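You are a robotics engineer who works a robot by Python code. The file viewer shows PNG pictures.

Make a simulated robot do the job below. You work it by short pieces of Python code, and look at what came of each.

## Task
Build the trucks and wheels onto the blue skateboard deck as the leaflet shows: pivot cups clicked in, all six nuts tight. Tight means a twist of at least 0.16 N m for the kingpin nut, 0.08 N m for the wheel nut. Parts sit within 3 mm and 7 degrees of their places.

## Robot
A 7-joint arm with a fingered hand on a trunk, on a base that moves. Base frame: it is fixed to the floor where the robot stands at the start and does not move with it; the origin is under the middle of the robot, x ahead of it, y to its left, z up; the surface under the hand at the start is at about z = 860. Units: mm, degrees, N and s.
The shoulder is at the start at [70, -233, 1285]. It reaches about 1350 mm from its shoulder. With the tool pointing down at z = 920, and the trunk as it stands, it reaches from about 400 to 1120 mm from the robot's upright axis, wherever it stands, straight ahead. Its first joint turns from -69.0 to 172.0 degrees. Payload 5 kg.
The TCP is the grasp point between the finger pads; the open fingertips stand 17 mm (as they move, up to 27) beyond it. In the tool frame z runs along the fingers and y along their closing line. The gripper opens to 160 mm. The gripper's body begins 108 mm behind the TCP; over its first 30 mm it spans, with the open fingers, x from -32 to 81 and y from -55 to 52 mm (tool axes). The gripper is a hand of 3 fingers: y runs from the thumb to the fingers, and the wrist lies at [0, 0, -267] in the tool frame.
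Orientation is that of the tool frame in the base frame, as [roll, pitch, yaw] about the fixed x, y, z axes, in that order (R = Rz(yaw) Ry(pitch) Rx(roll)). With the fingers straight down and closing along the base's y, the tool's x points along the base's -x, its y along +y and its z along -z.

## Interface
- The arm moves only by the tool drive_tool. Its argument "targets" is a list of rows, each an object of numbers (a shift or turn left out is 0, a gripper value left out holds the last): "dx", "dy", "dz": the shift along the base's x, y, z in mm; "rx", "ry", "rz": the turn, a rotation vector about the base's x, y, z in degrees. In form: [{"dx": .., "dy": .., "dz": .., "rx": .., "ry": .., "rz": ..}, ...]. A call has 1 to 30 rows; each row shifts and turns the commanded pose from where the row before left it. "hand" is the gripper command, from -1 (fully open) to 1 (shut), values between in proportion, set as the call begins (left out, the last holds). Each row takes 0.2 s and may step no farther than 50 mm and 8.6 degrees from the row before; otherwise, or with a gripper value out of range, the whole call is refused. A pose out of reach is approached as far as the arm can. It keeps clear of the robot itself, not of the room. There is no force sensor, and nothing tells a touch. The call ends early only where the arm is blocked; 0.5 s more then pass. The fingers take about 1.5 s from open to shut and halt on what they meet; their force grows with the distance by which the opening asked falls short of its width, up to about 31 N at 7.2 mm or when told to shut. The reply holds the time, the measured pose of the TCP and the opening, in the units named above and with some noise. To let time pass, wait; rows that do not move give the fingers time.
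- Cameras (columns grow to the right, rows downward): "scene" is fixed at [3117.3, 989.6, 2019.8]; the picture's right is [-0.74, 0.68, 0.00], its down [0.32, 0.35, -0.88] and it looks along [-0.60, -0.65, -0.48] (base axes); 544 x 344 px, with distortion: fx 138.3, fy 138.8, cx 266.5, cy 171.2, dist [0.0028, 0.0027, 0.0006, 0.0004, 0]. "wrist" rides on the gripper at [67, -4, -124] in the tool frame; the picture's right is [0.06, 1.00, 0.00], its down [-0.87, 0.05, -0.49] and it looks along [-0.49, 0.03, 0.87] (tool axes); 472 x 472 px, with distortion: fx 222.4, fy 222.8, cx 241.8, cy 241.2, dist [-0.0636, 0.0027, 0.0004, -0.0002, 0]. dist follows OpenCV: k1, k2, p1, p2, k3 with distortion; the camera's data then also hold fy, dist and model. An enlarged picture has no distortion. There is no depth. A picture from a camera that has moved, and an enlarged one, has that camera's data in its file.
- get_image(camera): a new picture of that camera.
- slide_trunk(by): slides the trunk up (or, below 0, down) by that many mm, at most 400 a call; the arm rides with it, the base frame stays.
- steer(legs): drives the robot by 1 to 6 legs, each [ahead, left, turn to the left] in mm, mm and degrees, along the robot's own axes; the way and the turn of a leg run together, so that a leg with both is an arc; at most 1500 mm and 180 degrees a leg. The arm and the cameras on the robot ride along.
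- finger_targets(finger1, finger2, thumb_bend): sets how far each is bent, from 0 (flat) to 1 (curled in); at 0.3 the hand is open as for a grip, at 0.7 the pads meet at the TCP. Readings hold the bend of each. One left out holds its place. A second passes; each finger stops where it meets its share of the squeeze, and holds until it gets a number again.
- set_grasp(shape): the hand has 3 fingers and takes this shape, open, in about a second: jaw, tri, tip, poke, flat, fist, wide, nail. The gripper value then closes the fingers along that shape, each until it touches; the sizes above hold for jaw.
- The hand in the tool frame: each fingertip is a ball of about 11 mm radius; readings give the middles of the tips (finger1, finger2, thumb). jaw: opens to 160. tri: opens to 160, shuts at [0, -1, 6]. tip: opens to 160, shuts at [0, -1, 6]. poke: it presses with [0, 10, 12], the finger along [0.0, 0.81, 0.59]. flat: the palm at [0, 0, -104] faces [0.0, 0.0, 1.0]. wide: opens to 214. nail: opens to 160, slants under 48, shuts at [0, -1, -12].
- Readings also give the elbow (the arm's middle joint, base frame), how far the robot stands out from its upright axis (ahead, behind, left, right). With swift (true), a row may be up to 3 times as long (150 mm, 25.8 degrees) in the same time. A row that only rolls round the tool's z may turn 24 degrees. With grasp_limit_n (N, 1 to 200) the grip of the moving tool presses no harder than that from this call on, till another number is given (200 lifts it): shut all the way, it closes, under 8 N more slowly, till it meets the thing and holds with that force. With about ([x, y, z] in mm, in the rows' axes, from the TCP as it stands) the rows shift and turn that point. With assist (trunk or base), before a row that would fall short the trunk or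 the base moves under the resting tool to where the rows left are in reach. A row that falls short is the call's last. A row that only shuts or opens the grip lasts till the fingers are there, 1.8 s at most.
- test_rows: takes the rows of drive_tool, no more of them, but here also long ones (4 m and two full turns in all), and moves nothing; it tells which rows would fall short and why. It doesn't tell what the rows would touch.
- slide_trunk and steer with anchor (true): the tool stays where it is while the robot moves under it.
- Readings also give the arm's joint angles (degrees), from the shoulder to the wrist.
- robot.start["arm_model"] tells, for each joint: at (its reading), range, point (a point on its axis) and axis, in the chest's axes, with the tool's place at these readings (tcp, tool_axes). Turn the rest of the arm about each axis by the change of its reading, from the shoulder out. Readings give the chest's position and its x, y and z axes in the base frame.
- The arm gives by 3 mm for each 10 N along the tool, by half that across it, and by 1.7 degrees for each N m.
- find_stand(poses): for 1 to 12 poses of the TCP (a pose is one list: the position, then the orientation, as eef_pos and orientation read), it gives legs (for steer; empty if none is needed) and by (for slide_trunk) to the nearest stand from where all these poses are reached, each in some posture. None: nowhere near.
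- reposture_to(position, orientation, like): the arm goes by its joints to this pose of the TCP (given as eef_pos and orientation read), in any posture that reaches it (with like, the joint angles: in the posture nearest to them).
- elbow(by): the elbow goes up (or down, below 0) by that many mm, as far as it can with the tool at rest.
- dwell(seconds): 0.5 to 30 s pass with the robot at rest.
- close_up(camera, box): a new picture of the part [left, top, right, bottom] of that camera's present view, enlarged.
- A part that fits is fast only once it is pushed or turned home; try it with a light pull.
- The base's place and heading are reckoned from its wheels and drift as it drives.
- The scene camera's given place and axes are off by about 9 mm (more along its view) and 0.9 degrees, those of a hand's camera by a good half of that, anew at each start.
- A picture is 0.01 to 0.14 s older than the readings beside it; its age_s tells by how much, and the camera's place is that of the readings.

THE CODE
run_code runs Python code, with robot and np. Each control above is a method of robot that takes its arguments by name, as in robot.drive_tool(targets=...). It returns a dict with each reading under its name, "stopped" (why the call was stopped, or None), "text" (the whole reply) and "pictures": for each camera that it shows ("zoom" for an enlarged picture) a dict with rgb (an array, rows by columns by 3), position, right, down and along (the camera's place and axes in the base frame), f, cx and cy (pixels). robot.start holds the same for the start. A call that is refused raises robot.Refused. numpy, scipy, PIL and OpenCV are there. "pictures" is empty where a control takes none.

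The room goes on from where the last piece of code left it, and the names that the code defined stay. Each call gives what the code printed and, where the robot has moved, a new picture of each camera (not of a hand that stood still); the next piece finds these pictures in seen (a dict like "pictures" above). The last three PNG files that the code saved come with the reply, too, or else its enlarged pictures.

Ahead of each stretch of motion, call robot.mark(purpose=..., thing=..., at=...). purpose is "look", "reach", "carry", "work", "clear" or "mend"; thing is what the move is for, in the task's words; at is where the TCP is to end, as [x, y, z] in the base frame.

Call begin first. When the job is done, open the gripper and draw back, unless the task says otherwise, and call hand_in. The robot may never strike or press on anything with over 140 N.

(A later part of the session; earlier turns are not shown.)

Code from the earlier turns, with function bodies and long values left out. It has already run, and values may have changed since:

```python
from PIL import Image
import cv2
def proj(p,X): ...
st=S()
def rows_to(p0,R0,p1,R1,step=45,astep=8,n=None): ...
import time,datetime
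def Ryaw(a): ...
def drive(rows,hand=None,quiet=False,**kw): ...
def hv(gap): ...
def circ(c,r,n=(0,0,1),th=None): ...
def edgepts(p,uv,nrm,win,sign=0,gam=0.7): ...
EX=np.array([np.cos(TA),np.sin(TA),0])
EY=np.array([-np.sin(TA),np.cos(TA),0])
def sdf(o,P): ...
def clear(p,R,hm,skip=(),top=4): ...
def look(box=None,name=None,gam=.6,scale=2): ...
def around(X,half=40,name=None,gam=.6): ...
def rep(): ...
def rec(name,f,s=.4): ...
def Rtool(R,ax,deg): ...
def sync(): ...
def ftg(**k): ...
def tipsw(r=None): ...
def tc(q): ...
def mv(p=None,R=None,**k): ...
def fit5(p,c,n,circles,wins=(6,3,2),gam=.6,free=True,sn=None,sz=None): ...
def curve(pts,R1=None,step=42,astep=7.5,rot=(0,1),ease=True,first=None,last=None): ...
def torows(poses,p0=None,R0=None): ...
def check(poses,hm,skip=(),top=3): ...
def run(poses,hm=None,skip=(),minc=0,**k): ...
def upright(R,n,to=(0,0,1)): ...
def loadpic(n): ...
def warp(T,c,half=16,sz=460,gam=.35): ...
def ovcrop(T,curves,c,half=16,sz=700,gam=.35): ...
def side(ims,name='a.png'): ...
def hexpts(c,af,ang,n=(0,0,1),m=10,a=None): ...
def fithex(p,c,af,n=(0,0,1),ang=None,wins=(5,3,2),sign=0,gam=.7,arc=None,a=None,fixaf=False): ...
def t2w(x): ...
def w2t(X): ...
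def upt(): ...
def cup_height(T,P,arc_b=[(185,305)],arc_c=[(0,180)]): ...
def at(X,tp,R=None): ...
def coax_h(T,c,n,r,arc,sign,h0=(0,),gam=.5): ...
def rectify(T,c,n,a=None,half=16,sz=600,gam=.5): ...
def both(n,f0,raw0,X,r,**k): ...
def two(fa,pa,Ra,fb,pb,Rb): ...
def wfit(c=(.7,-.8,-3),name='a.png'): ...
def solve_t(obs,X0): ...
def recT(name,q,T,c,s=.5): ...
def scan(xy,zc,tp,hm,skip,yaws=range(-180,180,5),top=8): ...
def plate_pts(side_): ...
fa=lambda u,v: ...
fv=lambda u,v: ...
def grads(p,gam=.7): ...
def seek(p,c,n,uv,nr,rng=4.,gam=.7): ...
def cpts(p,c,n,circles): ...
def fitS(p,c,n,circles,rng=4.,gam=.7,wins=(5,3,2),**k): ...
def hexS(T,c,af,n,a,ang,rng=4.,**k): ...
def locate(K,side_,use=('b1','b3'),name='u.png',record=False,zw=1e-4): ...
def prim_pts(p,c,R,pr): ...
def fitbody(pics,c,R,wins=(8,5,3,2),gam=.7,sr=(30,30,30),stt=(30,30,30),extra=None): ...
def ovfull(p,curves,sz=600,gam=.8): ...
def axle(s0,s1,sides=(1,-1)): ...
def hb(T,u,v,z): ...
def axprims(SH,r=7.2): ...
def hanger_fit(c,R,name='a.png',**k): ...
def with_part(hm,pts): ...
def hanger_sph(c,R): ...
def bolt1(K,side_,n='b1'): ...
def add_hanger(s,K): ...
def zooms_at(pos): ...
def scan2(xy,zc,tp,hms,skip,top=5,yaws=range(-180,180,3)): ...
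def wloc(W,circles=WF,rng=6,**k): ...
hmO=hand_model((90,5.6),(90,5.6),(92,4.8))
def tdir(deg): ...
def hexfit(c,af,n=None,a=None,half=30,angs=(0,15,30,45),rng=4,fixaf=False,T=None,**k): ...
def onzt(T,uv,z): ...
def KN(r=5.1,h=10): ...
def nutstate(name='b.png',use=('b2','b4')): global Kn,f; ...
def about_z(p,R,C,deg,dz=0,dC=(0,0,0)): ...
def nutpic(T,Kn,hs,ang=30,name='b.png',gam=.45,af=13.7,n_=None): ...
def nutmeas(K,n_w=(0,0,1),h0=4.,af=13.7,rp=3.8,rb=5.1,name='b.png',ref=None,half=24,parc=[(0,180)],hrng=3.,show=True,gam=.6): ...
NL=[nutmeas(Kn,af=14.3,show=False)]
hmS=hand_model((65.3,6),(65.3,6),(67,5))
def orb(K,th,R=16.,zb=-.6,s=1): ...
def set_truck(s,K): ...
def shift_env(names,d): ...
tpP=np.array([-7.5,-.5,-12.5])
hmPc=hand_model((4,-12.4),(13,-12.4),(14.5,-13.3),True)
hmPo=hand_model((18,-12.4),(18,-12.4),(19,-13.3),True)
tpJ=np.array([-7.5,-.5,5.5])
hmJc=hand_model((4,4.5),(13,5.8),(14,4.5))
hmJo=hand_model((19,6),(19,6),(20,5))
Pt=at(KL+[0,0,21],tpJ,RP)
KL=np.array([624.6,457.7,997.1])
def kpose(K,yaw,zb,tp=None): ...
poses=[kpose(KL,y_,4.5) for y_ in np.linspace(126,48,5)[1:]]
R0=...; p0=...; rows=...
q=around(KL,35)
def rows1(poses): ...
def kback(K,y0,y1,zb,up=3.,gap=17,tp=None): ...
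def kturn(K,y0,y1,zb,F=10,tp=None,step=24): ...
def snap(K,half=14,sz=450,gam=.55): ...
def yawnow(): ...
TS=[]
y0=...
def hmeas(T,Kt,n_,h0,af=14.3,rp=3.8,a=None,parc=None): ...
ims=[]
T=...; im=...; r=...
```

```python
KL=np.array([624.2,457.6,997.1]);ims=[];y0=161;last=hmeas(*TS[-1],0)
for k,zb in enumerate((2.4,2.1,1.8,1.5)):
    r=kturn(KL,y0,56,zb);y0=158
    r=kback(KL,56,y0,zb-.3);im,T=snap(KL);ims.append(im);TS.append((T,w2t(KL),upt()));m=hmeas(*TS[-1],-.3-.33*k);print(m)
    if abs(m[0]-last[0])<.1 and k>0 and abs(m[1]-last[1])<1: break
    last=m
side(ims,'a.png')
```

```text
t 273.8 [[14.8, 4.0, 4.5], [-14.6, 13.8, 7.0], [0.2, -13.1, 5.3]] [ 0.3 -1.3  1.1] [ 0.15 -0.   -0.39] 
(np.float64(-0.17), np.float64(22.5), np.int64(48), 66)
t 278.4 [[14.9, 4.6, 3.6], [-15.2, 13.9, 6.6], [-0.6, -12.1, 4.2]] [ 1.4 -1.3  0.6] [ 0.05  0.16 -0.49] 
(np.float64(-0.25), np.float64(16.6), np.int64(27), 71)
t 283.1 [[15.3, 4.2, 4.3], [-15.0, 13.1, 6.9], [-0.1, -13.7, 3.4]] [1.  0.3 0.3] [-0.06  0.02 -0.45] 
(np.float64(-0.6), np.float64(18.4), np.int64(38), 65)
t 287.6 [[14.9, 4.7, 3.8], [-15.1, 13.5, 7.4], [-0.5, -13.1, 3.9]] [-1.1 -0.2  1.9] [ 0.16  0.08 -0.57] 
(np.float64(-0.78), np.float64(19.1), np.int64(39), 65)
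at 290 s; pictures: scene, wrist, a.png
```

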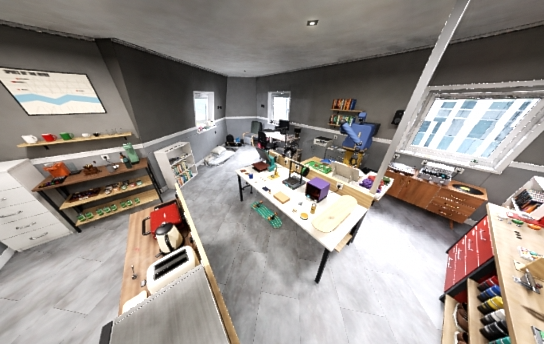

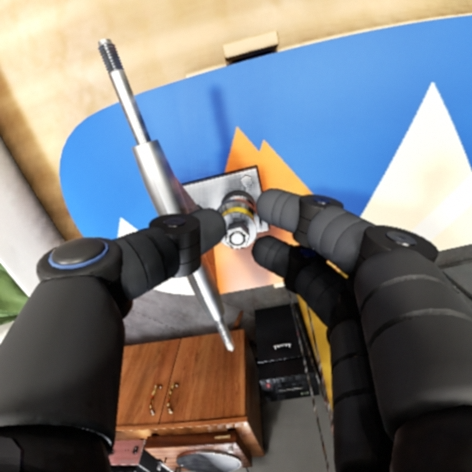

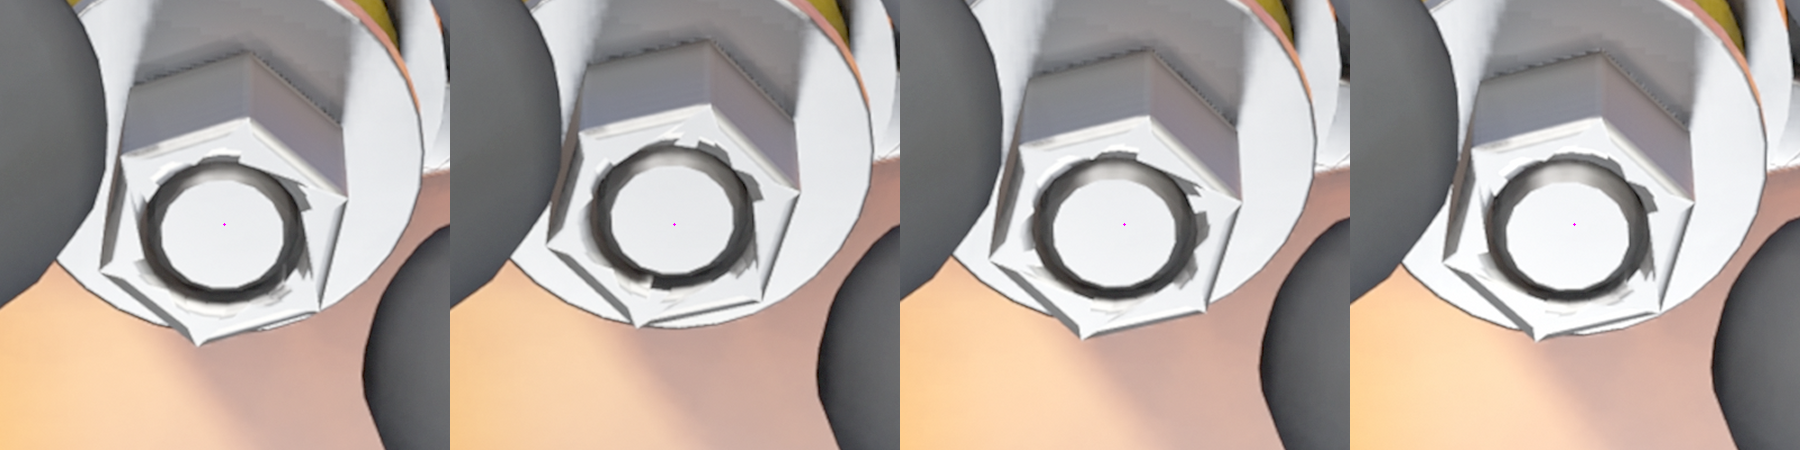

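```python
def endang(K,h):
    q=around(K,26);T=tc(q);best=None;n_=upt()
    for an in range(0,60,10):
        try: g=hexS(T,w2t(K)+n_*h,14.3,n_,np.array([1.,0,0]),an,rng=2.5,wins=(5,3,2),fixaf=True,arc=[(262,325),(70,150)])
        except Exception: g=None
        if g is not None and (best is None or g['sc']>best['sc']): best=g
    return best,T
ims=[];ims2=[];h=-.8
for k,zb in enumerate((1.3,1.1,.9)):
    r=kturn(KL,158,56,zb);h-=.27
    g,T=endang(KL,h);print('end angle',round((g['ang']+30)%60-30,1),g['sc']);ims2.append(ovcrop(T,g['curves'],w2t(KL),14,450,.55))
    r=kback(KL,56,158,zb-.3);im,T=snap(KL);ims.append(im);TS.append((T,w2t(KL),upt()));m=hmeas(*TS[-1],h);print(m)
    if abs((g['ang']+30)%60-30)>9: break
side(ims,'a.png');side(ims2,'b.png')
```

```text
t 292.1 [[15.3, 3.8, 2.9], [-15.5, 13.3, 6.2], [-0.2, -12.4, 4.1]] [ 0.7 -0.6 -0. ] [ 0.18  0.04 -0.42] 
end angle 3.9 17
(np.float64(-0.92), np.float64(22.2), np.int64(35), 66)
t 296.6 [[14.3, 4.6, 3.5], [-15.8, 12.7, 6.2], [0.4, -12.9, 2.4]] [1.  0.2 2.4] [ 0.13  0.12 -0.36] 
end angle 7.8 9
(np.float64(-0.65), np.float64(24.5), np.int64(36), 72)
t 300.9 [[15.0, 4.2, 4.5], [-15.3, 13.1, 6.3], [-0.1, -13.5, 4.1]] [-0.2 -0.8  1.3] [ 0.08  0.19 -0.5 ] 
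end angle -19.1 11
(np.float64(-1.05), np.float64(14.9), np.int64(34), 71)
at 303 s; pictures: scene, wrist, a.png, b.png
```

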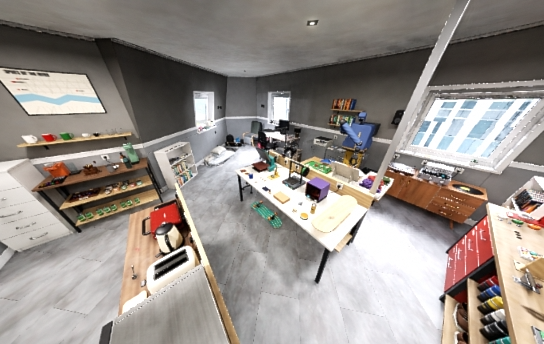

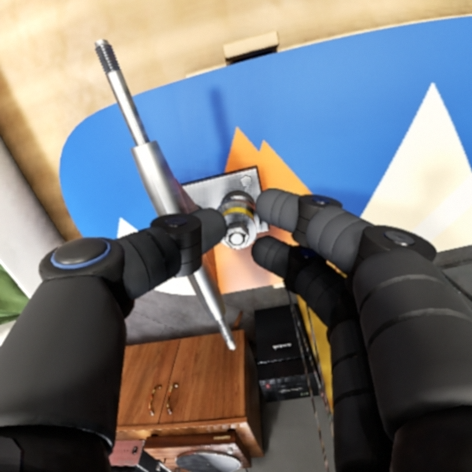

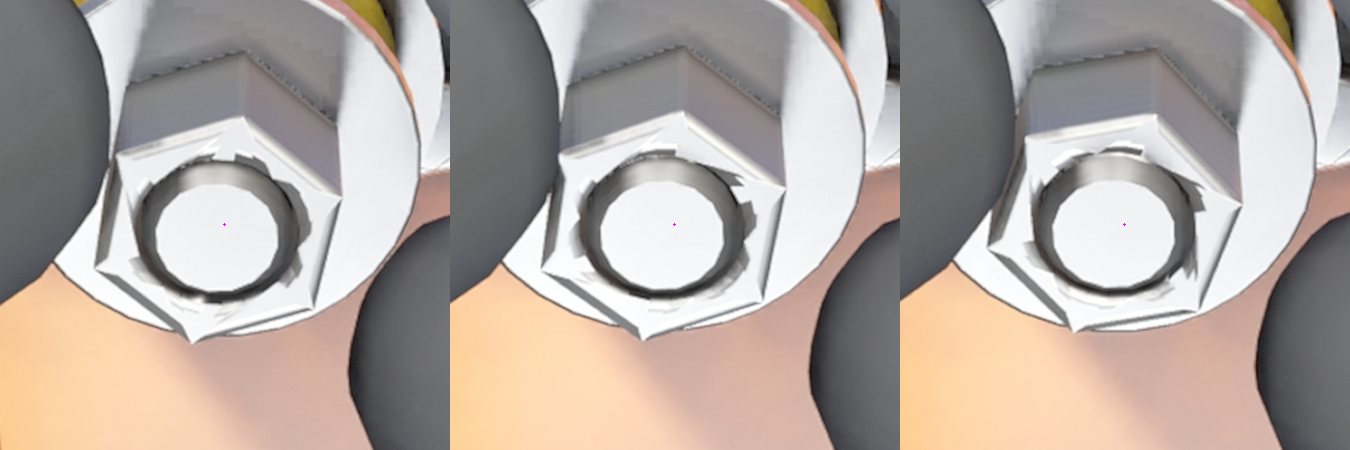

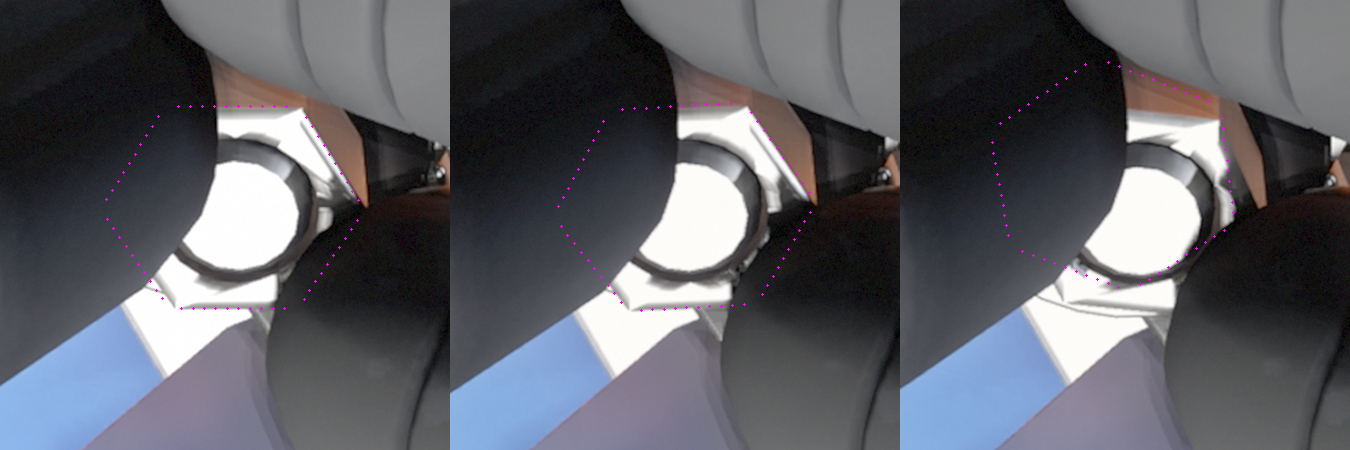

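```python
ims=[];ims2=[];h=-1.3
for k,zb in enumerate((.7,.5)):
    r=kturn(KL,157,57,zb);h-=.27
    im,T=snap(KL);ims2.append(im)
    r=kback(KL,57,157,zb-.3);im,T=snap(KL);ims.append(im);TS.append((T,w2t(KL),upt()));m=hmeas(*TS[-1],h);print(m)
side(ims+ims2,'a.png')
```

```text
t 305.6 [[15.5, 6.4, 4.1], [-14.9, 12.8, 6.0], [0.0, -15.0, 4.0]] [0.2 0.4 2.2] [ 0.18  0.35 -0.75] 
(np.float64(-1.49), np.float64(30.3), np.int64(37), 71)
t 310.1 [[15.4, 4.3, 3.1], [-15.1, 14.3, 6.3], [-0.6, -13.2, 4.5]] [ 0.5 -1.8 -0.5] [-0.03  0.27 -0.41] 
(np.float64(-1.54), np.float64(24.9), np.int64(37), 71)
at 312 s; pictures: scene, wrist, a.png
```

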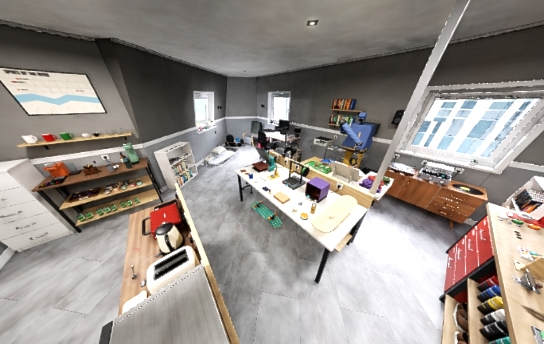

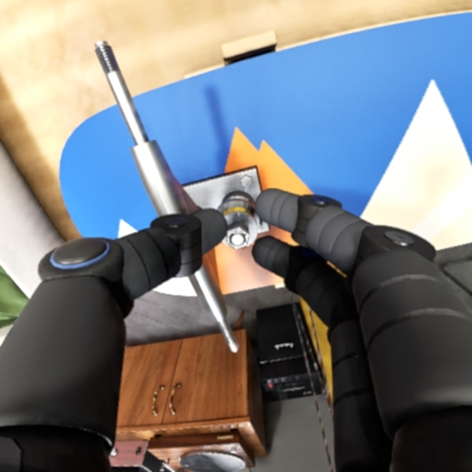

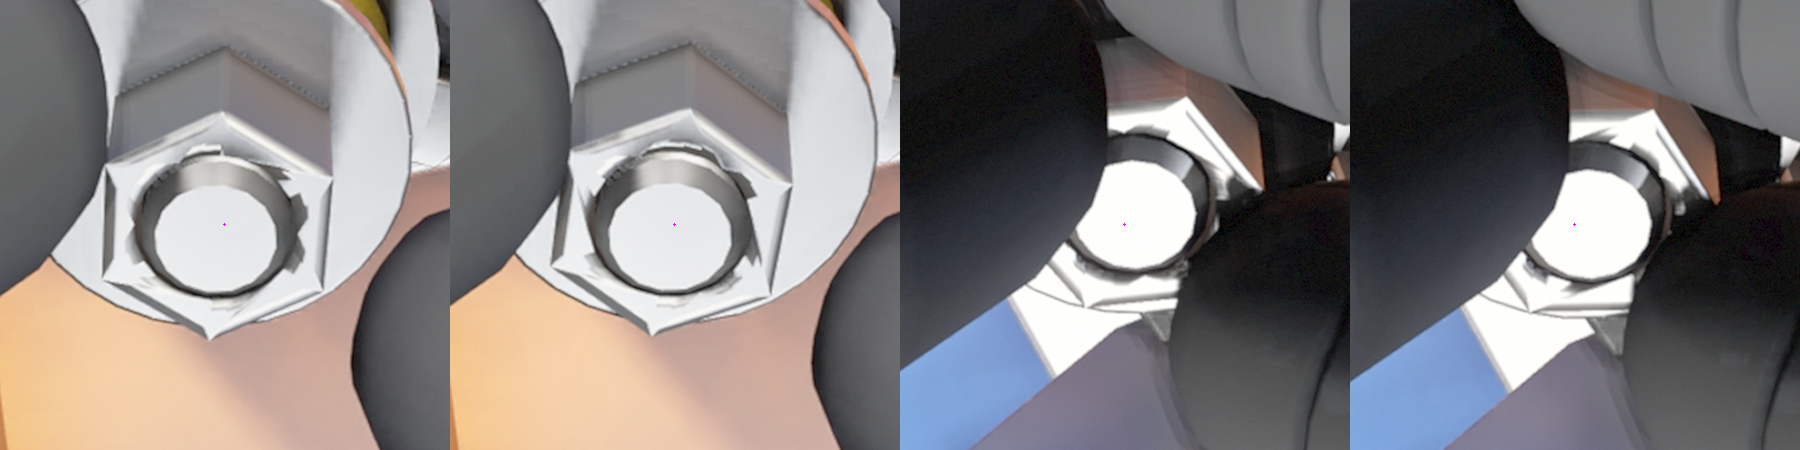

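```python
def cyc(K,y0,y1,zb,F,h,back=True,step=24):
    r=kturn(K,y0,y1,zb,F,step=step);im,T=snap(K);out=[im]
    if back:
        r=kback(K,y1,y0,zb);im,T=snap(K);out.append(im);TS.append((T,w2t(K),upt()));print(hmeas(*TS[-1],h))
    return out
im0=snap(KL)[0]
ims=cyc(KL,157,54,.5,20,-1.8);side([im0]+ims,'a.png')
```

```text
t 314.6 [[15.8, 3.6, 2.5], [-14.9, 10.0, 4.9], [0.1, -6.6, 2.3]] [0.4 0.9 4.3] [ 0.49  0.01 -0.64] 
(np.float64(-1.94), np.float64(18.1), np.int64(23), 68)
at 317 s; pictures: scene, wrist, a.png
```

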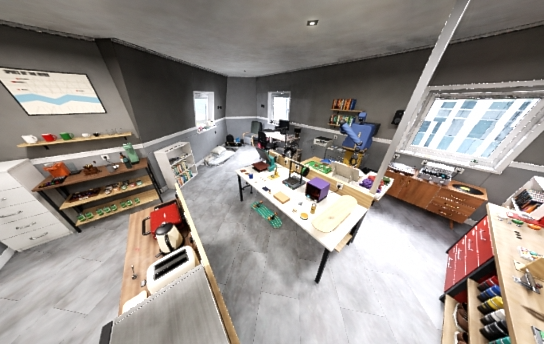

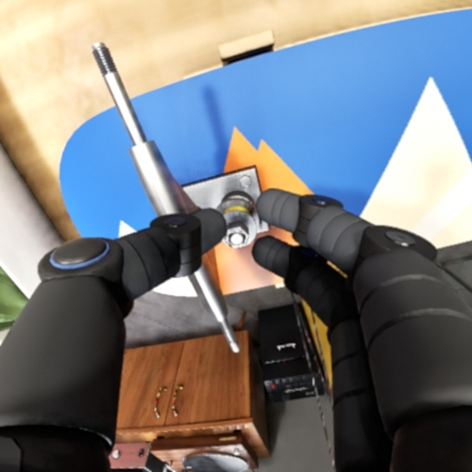

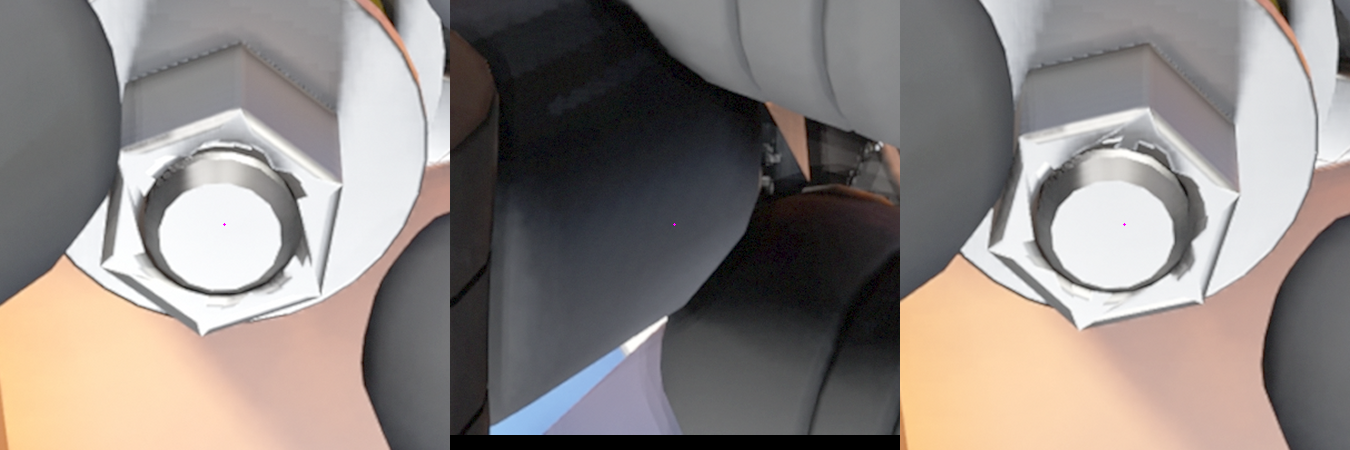

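```python
q=look();print(st.p,yawnow(),st.m-st.p,st.last['fingertips'],st.last['clock'])
q=around(KL-[0,0,6],32);T=tc(q)
g=fit5(T,w2t(KL-[0,0,12.4]),upt(),[(13.45,0,[(250,60),(110,150)],0)],wins=(10,5,3,2),free=False);print('washer',t2w(g['c'])-KL,g['res'])
p=fit5(T,w2t(KL),upt(),[(3.8,0,None,-1)],wins=(10,5,3,2),free=False,sz=.01);print('pin',t2w(p['c'])-KL,p['res'])
side([ovcrop(T,g['curves']+p['curves'],w2t(KL-[0,0,6]),19,900,.9)],'a.png')
print(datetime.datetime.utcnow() if hasattr(datetime,'datetime') else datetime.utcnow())
```

```text
[ 630.91  454.21 1004.  ] -203.0 [-0.58  1.28  0.01] [[14.8, 19.5, 5.7], [-15.3, 18.7, 6.4], [0.1, -19.4, 4.1]] 316.9
washer [ 1.48  0.44 -9.76] 0.3474458841918249
pin [-0.42  0.98  0.  ] 0.26532173445976065
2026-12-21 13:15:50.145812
at 317 s; pictures: a.png
```

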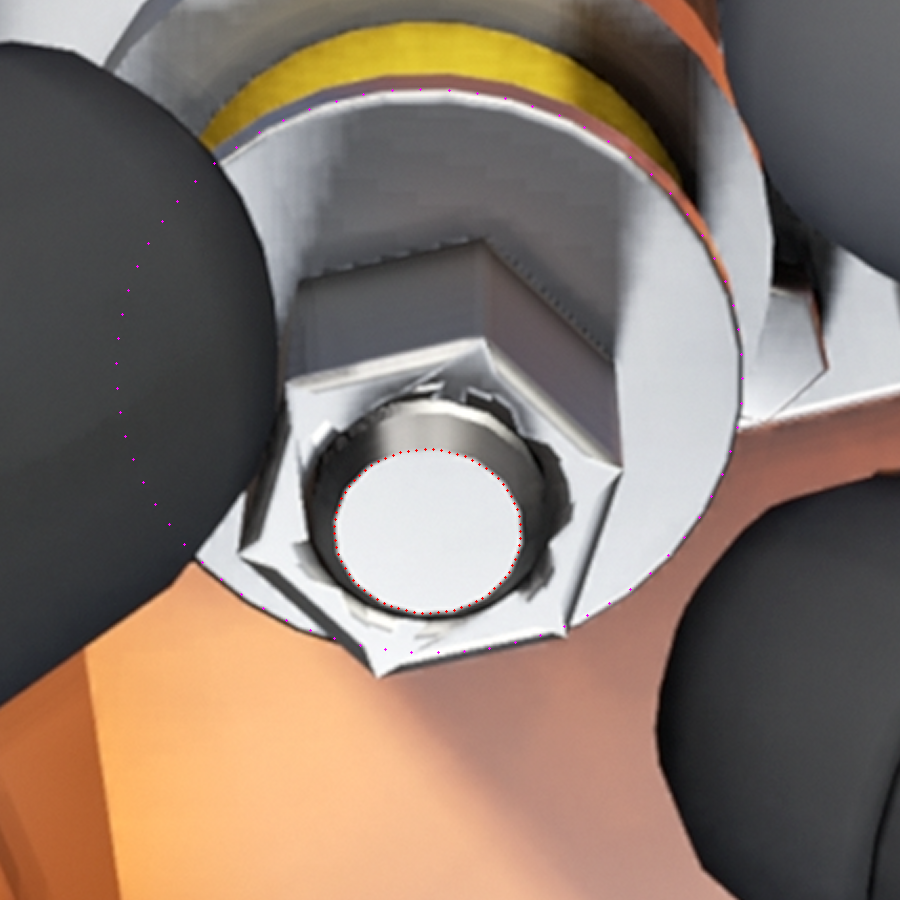

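```python
KL=np.array([623.9,458.2,997.1])
robot.mark(purpose='work',thing='kingpin nut',at=kpose(KL,55,.3)[0].tolist())
ims=cyc(KL,157,55,.3,10,-2.1);a1=hmeas(*TS[-1],-2.1)
if 12<a1[1]<27: ims+=cyc(KL,157,60,.3,10,-2.3)
side(ims,'a.png')
```

```text
t 318.9 [[15.7, 6.7, 5.0], [-14.8, 12.6, 5.9], [0.5, -14.7, 2.5]] [-0.3 -0.9  1.2] [ 0.17  0.05 -0.74] 
(np.float64(-1.92), np.float64(36.6), np.int64(31), 72)
at 321 s; pictures: scene, wrist, a.png
```

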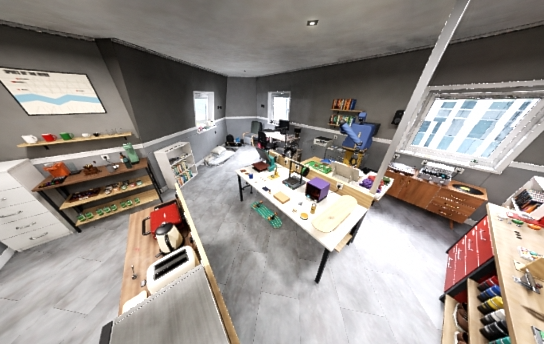

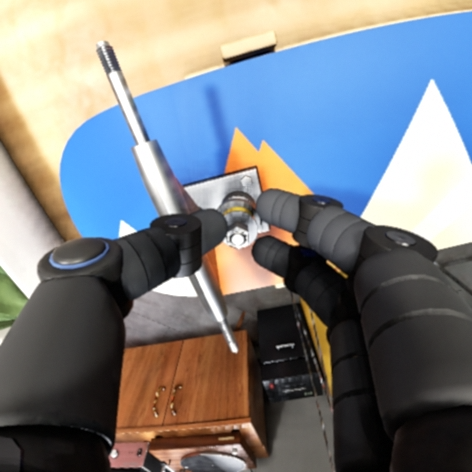

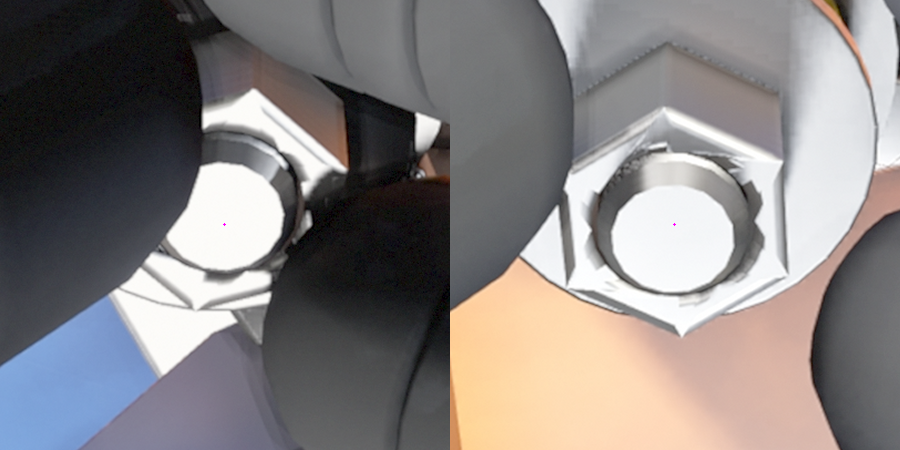

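```python
robot.mark(purpose='reach',thing='kingpin nut',at=kpose(KL,104,4.5,tpP)[0].tolist())
ps=[kpose(KL,y_,z) for y_,z in ((155,10),(140,24),(122,30))]
assert check(ps,hmJo,['kingL','stackL'],1)[0][0]>-2.5
print(clear(*ps[-1],hmO,[],2),clear(*ps[-1],hmS,[],2))
r=drive(rows1(ps),swift=True,quiet=True)
r=robot.set_grasp(shape='nail');st.last=r
p0=st.p.copy();Pt,Rt=kpose(KL,104,4.5,tpP);print(p0,Pt)
ps=[(p0+(Pt-p0)*[u,u,0]+[0,0,dz],Ryaw(122-18*u)) for u,dz in ((.1,0),(.25,0),(.4,-1),(.55,-2),(.7,-4),(.85,-6),(1,-9),(1,-13),(1,-18),(1,-24))]
r=run(ps,hand=hv(19));print(r['fingertips'])
if r['finger_gap']>23: r=robot.dwell(seconds=.5);st.last=r;print(r['fingertips'])
im,T=snap(KL,18,700);m=hmeas(T,w2t(KL),upt(),-2);print(m);Kn=locate(KL,'L',use=('b1','b3'),name=None);side([im],'a.png')
```

```text
Traceback (most recent call last):
  File "code179", line 3, in <module>
    assert check(ps,hmJo,['kingL','stackL'],1)[0][0]>-2.5
           ^^^^^^^^^^^^^^^^^^^^^^^^^^^^^^^^^^^^^^^^^^^^^^
AssertionError
at 321 s; pictures: none, as the robot has not moved
```

```python
print(clear(st.p,st.R,hmJo,['kingL','stackL'],1))
ps=[kpose(KL,y_,z) for y_,z in ((155,10),(140,24),(122,30))]
c=[clear(*p_,hmJo,['kingL','stackL'],1)[0] for p_ in ps]+[clear(*ps[-1],hmO,[],1)[0],clear(*ps[-1],hmS,[],1)[0]];print(c);assert min(x[0] for x in c)>1
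r=drive(rows1(ps),swift=True,quiet=True)
r=robot.set_grasp(shape='nail');st.last=r
p0=st.p.copy();Pt,Rt=kpose(KL,104,4.5,tpP);print(p0,Pt)
ps=[(p0+(Pt-p0)*[u,u,0]+[0,0,dz],Ryaw(122-18*u)) for u,dz in ((.1,0),(.25,0),(.4,-1),(.55,-2),(.7,-4),(.85,-6),(1,-9),(1,-13),(1,-18),(1,-24))]
r=run(ps,hand=hv(19));print(r['fingertips'])
if r['finger_gap']>23: r=robot.dwell(seconds=.5);st.last=r;print(r['fingertips'])
im,T=snap(KL,18,700);m=hmeas(T,w2t(KL),upt(),-2);print(m);Kn=locate(KL,'L',use=('b1','b3'),name=None);side([im],'a.png')
```

```text
[(-4.8, 'hbodyL', 'th2')]
[(1.6, 'hbodyL', 'th2'), (15.0, 'hbodyL', 'th2'), (23.3, 'hbodyL', 'th2'), (24.3, 'haxleL', 'th2'), (15.9, 'hmidL', 'th2')]
[ 627.45  451.57 1032.6 ] [625.23 450.8  989.1 ]
t 325.7 cmd [ 625.23  450.8  1008.6 ] meas-cmd [0.49 0.65 0.26] rot [ 0.18  0.15 -0.04] gap 25.1 q [110, -3, -120, 103, -56, 13, 0] 
[[15.2, 20.5, -11.6], [-15.2, 20.4, -11.3], [0.1, -28.1, -12.8]]
[[14.9, 18.8, -11.7], [-14.8, 18.4, -12.7], [-0.5, -22.1, -13.0]]
(np.float64(-1.93), np.float64(29.3), np.int64(30), 69)
b1 34 25.8 ; b3 46 25.3 ; kingpin top [623.86 457.   994.55] [0.61, 0.61]
at 326 s; pictures: scene, wrist, a.png
```

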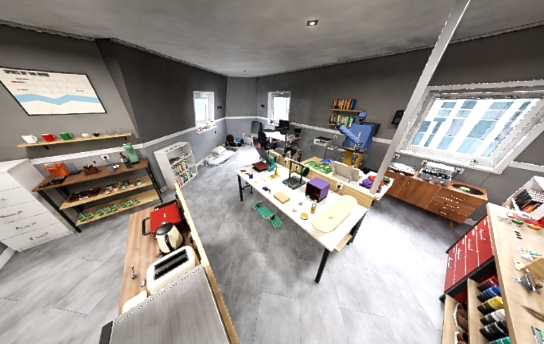

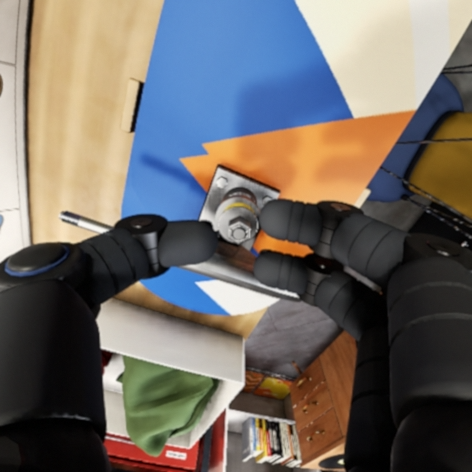

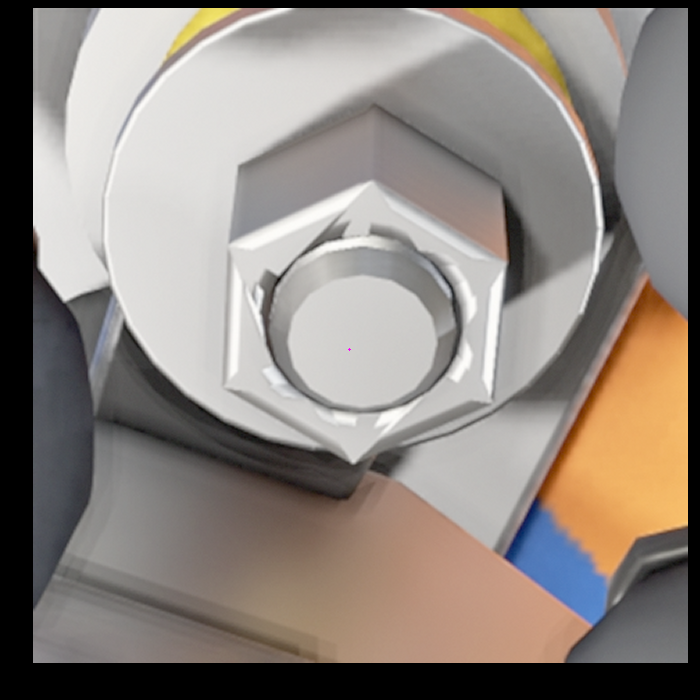

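```python
p=fit5(T,w2t(KL),upt(),[(3.8,0,None,0)],wins=(14,7,3,2),free=False,sz=.01);print(t2w(p['c']))
KL=np.array([623.4,457.6,997.1]);tpP=np.array([-7.5,0,-12.5])
print([(y_,[clear(*kpose(KL,y_,4,tpP),h_,['kingL','stackL'],1)[0][0] for h_ in (hmPc,hmPo)]) for y_ in (62,66,70,122,126,130)])
r=run([kpose(KL,104,z,tpP) for z in (14,7,4)],hmPo,['kingL','stackL'])
robot.mark(purpose='work',thing='kingpin nut',at=kpose(KL,67,4,tpP)[0].tolist())
r=drive([dict(dz=0)],hand=1,grasp_limit_n=15,quiet=True);print(r['clock'],r['fingertips']);ims=[snap(KL,18,600,.45)[0]]
r=run([kpose(KL,y_,4,tpP) for y_ in np.linspace(104,67,6)[1:]]);print(r['fingertips']);ims+=[snap(KL,18,600,.45)[0]];side(ims,'a.png')
```

```text
[623.38 458.01 997.1 ]
[(62, [-2.1, -2.3]), (66, [-0.5, -0.9]), (70, [1.3, 0.7]), (122, [0.9, -0.0]), (126, [-0.6, -1.3]), (130, [-2.0, -2.2])]
clear [(9.4, 'hmidL', 'th1', 2), (11.5, 'hbodyL', 'th2', 2), (13.4, 'haxleL', 'th1', 2)] 3
t 327.3 cmd [625.21 450.32 988.6 ] meas-cmd [1.21 2.22 0.1 ] rot [0.2  0.22 0.09] gap 19.0 q [109, -4, -121, 102, -55, 12, 0] 
328.4 [[14.5, 9.5, -12.6], [-15.2, 13.4, -12.0], [-0.4, -15.4, -13.6]]
t 329.8 cmd [620.47 450.7  988.6 ] meas-cmd [1.1  0.26 1.37] rot [ 0.05  0.22 -0.35] gap 2.0 q [105, -2, -116, 102, -61, 10, 36] 
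[[15.1, 3.9, -14.8], [-14.9, 15.5, -11.3], [0.6, -14.5, -13.5]]
at 330 s; pictures: scene, wrist, a.png
```

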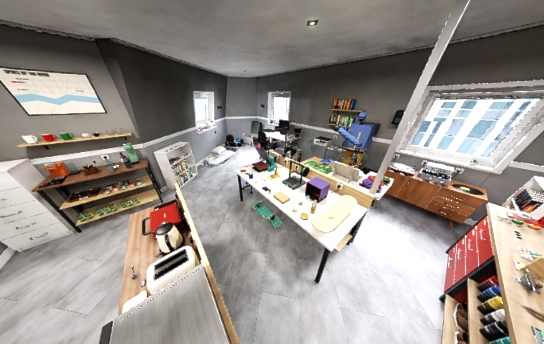

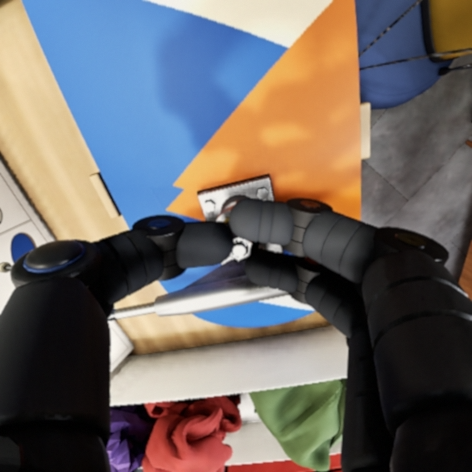

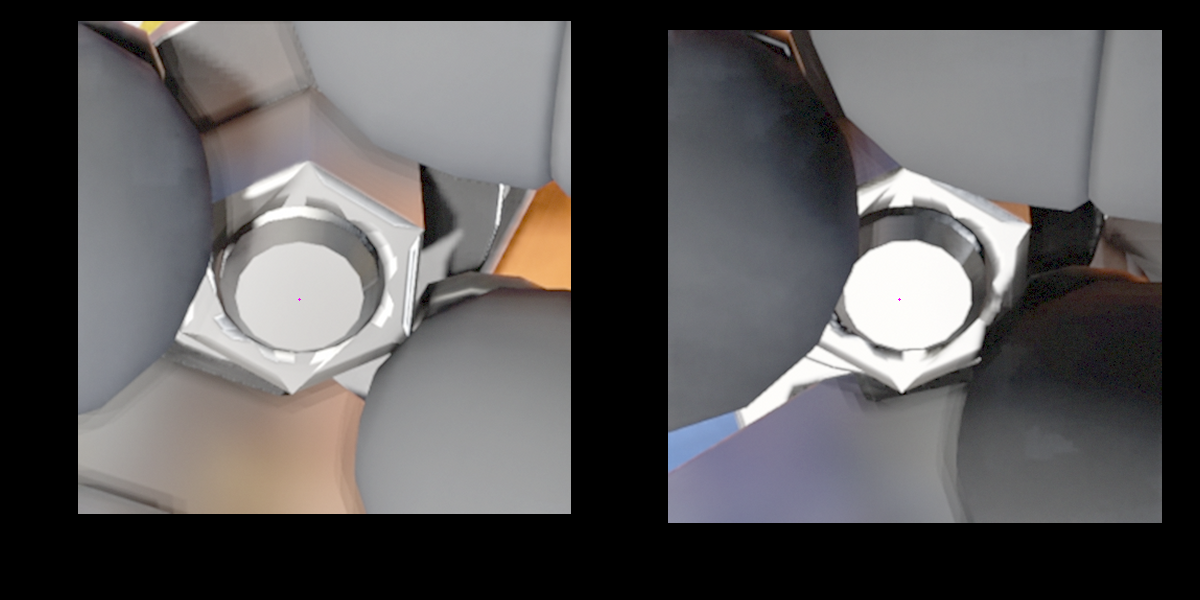

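```python
def lagm(K,h=-2.2,af=14.3,exp=30):
    q=around(K,26);T=tc(q);best=None;n_=upt()
    for an in range(exp-10,exp+31,5):
        try: g=hexS(T,w2t(K)+n_*h,af,n_,np.array([1.,0,0]),an,rng=2.,wins=(5,3,2),fixaf=True,arc=[(270,360),(0,15),(60,140)])
        except Exception: g=None
        if g is not None and (best is None or g['sc']>best['sc']): best=g
    return (best['ang']-exp+15)%60-15,best['sc'],ovcrop(T,best['curves'],w2t(K),13,450,.5)
print(lagm(KL)[:2])
def nback(K,y0,y1,zb,gap=17):
    n=int(np.ceil(abs(y1-y0)/22));ys=np.linspace(y0,y1,n+1)[1:]
    r=drive([dict(dz=0)]+rows1([kpose(K,y_,zb,tpP) for y_ in ys]),hand=hv(gap),swift=True,quiet=True);look();return r
def nturn(K,y0,y1,zb,F=200,close=True,step=12):
    n=int(np.ceil(abs(y1-y0)/step));ys=np.linspace(y0,y1,n+1)[1:]
    r=drive(([dict(dz=0)] if close else [])+rows1([kpose(K,y_,zb,tpP) for y_ in ys]),hand=1,grasp_limit_n=F,swift=True,quiet=True);look()
    print('t',r['clock'],r['fingertips'],np.round(st.m-st.p,1),np.round((st.mR*st.R.inv()).as_rotvec(degrees=True),2),r['stopped'] or '');return r
nback(KL,67,125,4);im,T=snap(KL);ims=[im];print(hmeas(T,w2t(KL),upt(),-2.2))
nturn(KL,125,105,4);l=lagm(KL);print(l[:2]);ims.append(l[2]);side(ims,'a.png')
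```

```text
(np.float64(1.2301931261512955), np.int64(19))
(np.float64(-1.94), np.float64(2.7), np.int64(43), 58)
t 335.8 [[15.4, -1.7, -16.5], [-15.0, 14.4, -9.9], [0.5, -12.8, -12.8]] [2.3 1.8 0.8] [ 0.01 -0.18 -0.6 ] 
(np.float64(-10.960690083069458), np.int64(15))
at 336 s; pictures: scene, wrist, a.png
```

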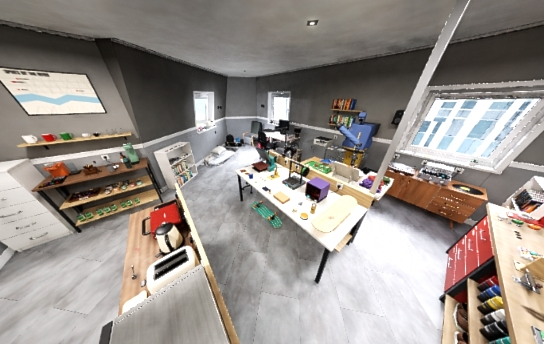

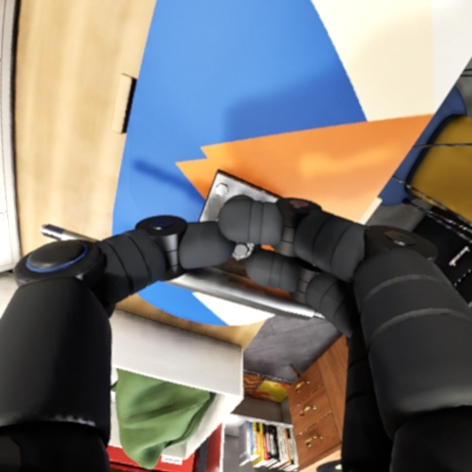

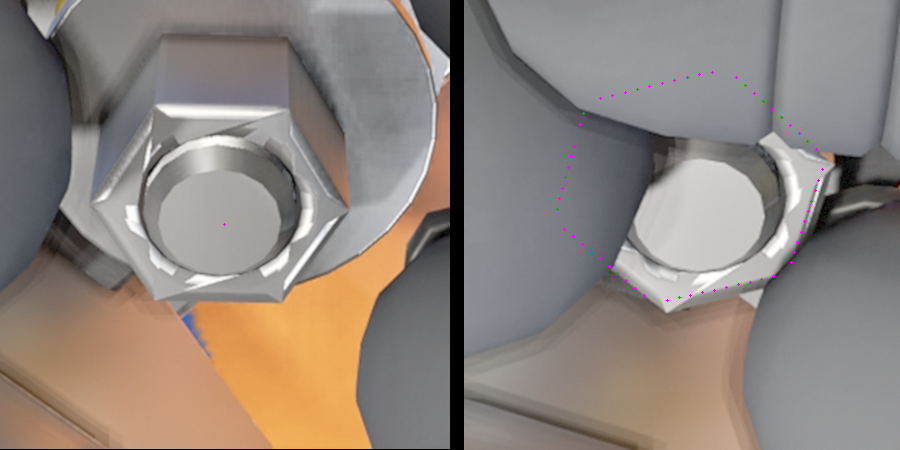

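```python
def fullpic():
    q=look();return tc(q)
nturn(KL,105,70,4,close=False);l=lagm(KL);print(l[:2]);ims=[l[2]];F1=fullpic();Z1_=tc(around(KL-[0,0,40],70))
r=drive([dict(dz=0)],hand=hv(18),quiet=True);print(r['clock'],r['fingertips']);F2=fullpic();Z2_=tc(around(KL-[0,0,40],70))
print(np.round(st.m-st.p,1),np.round((st.mR*st.R.inv()).as_rotvec(degrees=True),2))
im,T=snap(KL,13);ims.append(im);print(hmeas(T,w2t(KL),upt(),-2.2));side(ims,'a.png')
```

```text
t 336.8 [[15.3, -1.0, -16.4], [-15.0, 14.4, -9.9], [-0.7, -12.7, -11.4]] [ 1.2 -0.6  0.8] [ 0.3   0.33 -0.3 ] 
(np.float64(-10.258205299299647), np.int64(9))
338.3 [[14.9, 19.4, -13.3], [-14.8, 20.0, -11.9], [-0.2, -20.8, -12.7]]
[ 0.1  0.5 -2.5] [ 0.2   0.36 -0.03]
(np.float64(-1.94), np.float64(20.2), np.int64(30), 62)
at 338 s; pictures: scene, wrist, a.png
```

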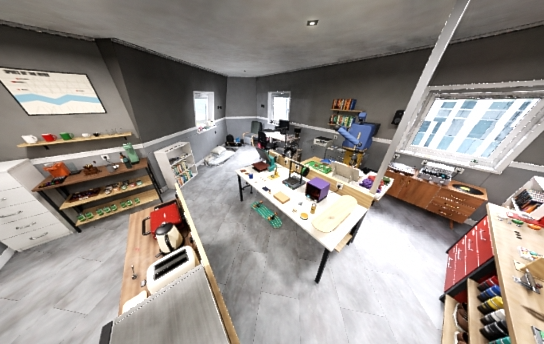

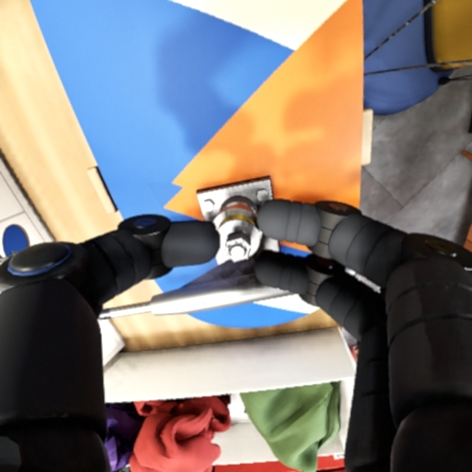

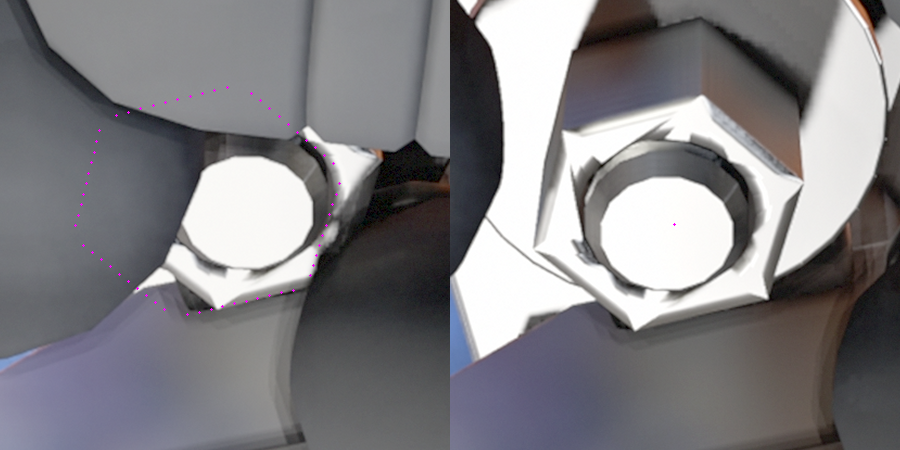

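```python
def topview(T,R,p,z,c,half,n=600):
    u=(np.arange(n)-n/2+.5)*2*half/n;X,Y=np.meshgrid(c[0]+u,c[1]-u);P=np.c_[X.ravel(),Y.ravel(),np.full(X.size,z)]
    Pt=R.inv().apply(P-p);uv=proj(T,Pt).reshape(n,n,2).astype(np.float32)
    im=cv2.remap(T['rgb'],uv[...,0],uv[...,1],cv2.INTER_CUBIC);return im,uv
def spring(Fa,Fb,R,p,c,z=936.,half=130,n=520,name='b.png'):
    A,uv=topview(Fa,R,p,z,c,half,n);B,_=topview(Fb,R,p,z,c,half,n)
    u=(np.arange(n)-n/2+.5)*2*half/n;X,Y=np.meshgrid(c[0]+u,c[1]-u);w=(X-KL[0])*EX[0]+(Y-KL[1])*EX[1]
    m=(abs(w)<97)&(uv[...,1]<186)&(uv[...,1]>4)&(uv[...,0]>4)&(uv[...,0]<468)&(np.hypot(X-KL[0],Y-KL[1])>38)
    g=lambda I:cv2.GaussianBlur((I[...,0].astype(np.float32)+20)/(I.astype(np.float32).sum(2)+60)-(I[...,2].astype(np.float32)+20)/(I.astype(np.float32).sum(2)+60),(0,0),1.5)
    W=np.eye(3,dtype=np.float32)[:2].copy();cc,W=cv2.findTransformECC(g(A),g(B),W,cv2.MOTION_AFFINE,(3,200,1e-7),m.astype(np.uint8),1)
    if name: Image.fromarray(np.hstack([A*m[...,None]//2+A//2,B]).astype(np.uint8)).save(name)
    return round(float(np.degrees((W[1,0]-W[0,1])/2)),3),np.round(W,4),round(cc,5)
print(spring(F1,F2,st.R,st.p,KL-90*EY))
```

```text
(-0.196, array([[ 1.01,  0.  , -0.09],
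       [-0.  ,  1.01, -1.21]], dtype=float32), 0.99923)
at 338 s; pictures: b.png
```

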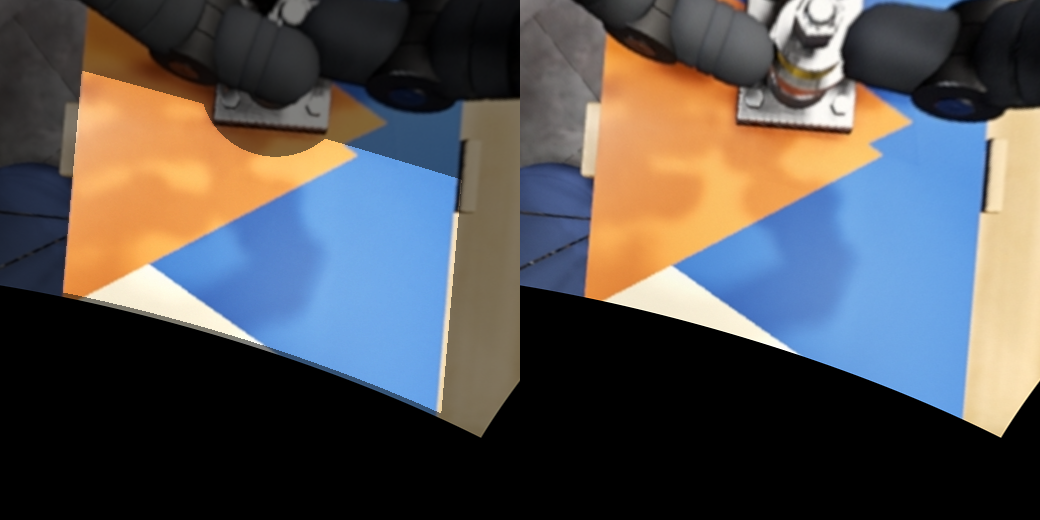

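```python
def nback(K,y0,y1,zb,gap=21,up=3,wait=True):
    n=int(np.ceil(abs(y1-y0)/22));ys=np.linspace(y0,y1,n+1)[1:]
    r=drive(([dict(dz=0)] if wait else [])+rows1([kpose(K,y_,zb+(up if i<n-1 else 0),tpP) for i,y_ in enumerate(ys)]),hand=hv(gap),swift=True,quiet=True);look();return r
def ncycle(K,y_from,y0,y1,zb,h=-2.,wait=False):
    nback(K,y_from,y0,zb,wait=wait);im,T=snap(K,13);ims=[im];print('start',hmeas(T,w2t(K),upt(),h))
    nturn(K,y0,y1,zb);ims.append(snap(K,13,gam=.5)[0]);Fa=fullpic()
    r=drive([dict(dz=0)],hand=hv(21),quiet=True);Fb=fullpic();print(np.round(st.m-st.p,1),np.round((st.mR*st.R.inv()).as_rotvec(degrees=True),2))
    im,T=snap(K,13);ims.append(im);print('end',hmeas(T,w2t(K),upt(),h));print('spring',spring(Fa,Fb,st.R,st.p,K-90*EY,name=None)[::2]);side(ims,'a.png');return Fa,Fb
FF=ncycle(KL,70,124,70,4)
```

```text
start (np.float64(-1.95), np.float64(56.9), np.int64(39), 61)
t 345.1 [[15.4, 4.9, -14.3], [-15.2, 14.4, -11.3], [0.0, -15.0, -13.2]] [ 1.  -0.7  1.8] [ 0.18  0.18 -0.27] 
[1.3 1.2 0.1] [ 0.09  0.29 -0.1 ]
end (np.float64(-1.71), np.float64(39.0), np.int64(23), 70)
spring (0.103, 0.99901)
at 346 s; pictures: scene, wrist, a.png
```

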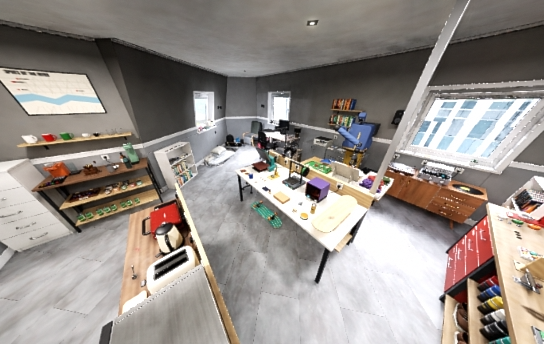

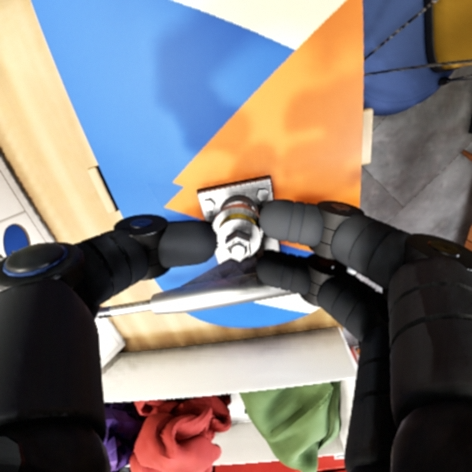

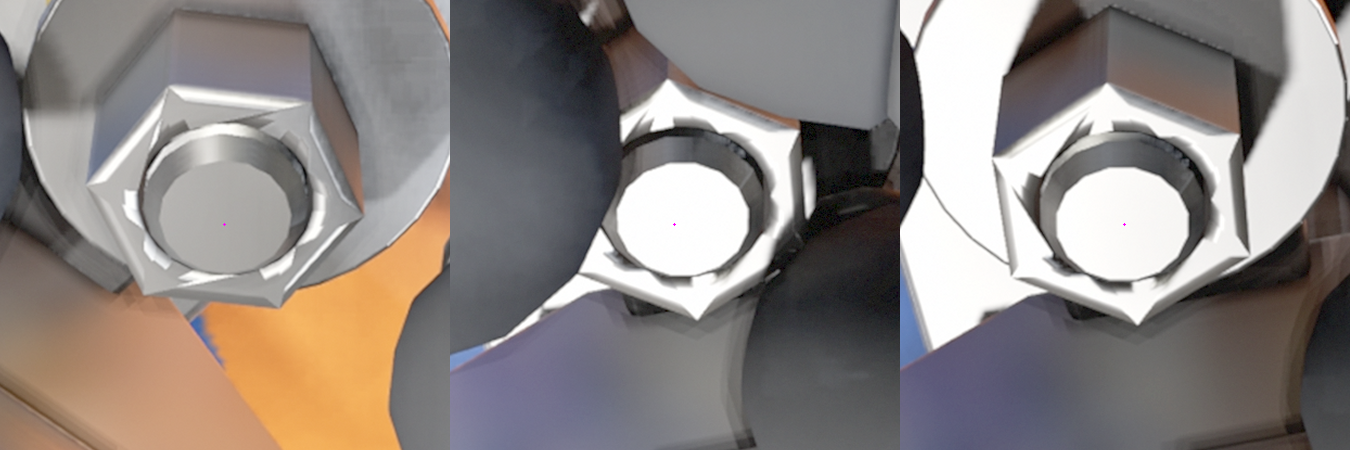

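```python
ims=[]
for k in range(3):
    r=robot.dwell(seconds=1.);st.last=r;im,T=snap(KL,13);ims.append(im);print(r['clock'],hmeas(T,w2t(KL),upt(),-2))
side(ims,'a.png')
```

```text
347.4 (np.float64(-1.72), np.float64(38.9), np.int64(25), 69)
348.4 (np.float64(-1.71), np.float64(38.7), np.int64(23), 69)
349.4 (np.float64(-2.08), np.float64(40.2), np.int64(26), 65)
at 349 s; pictures: scene, wrist, a.png
```

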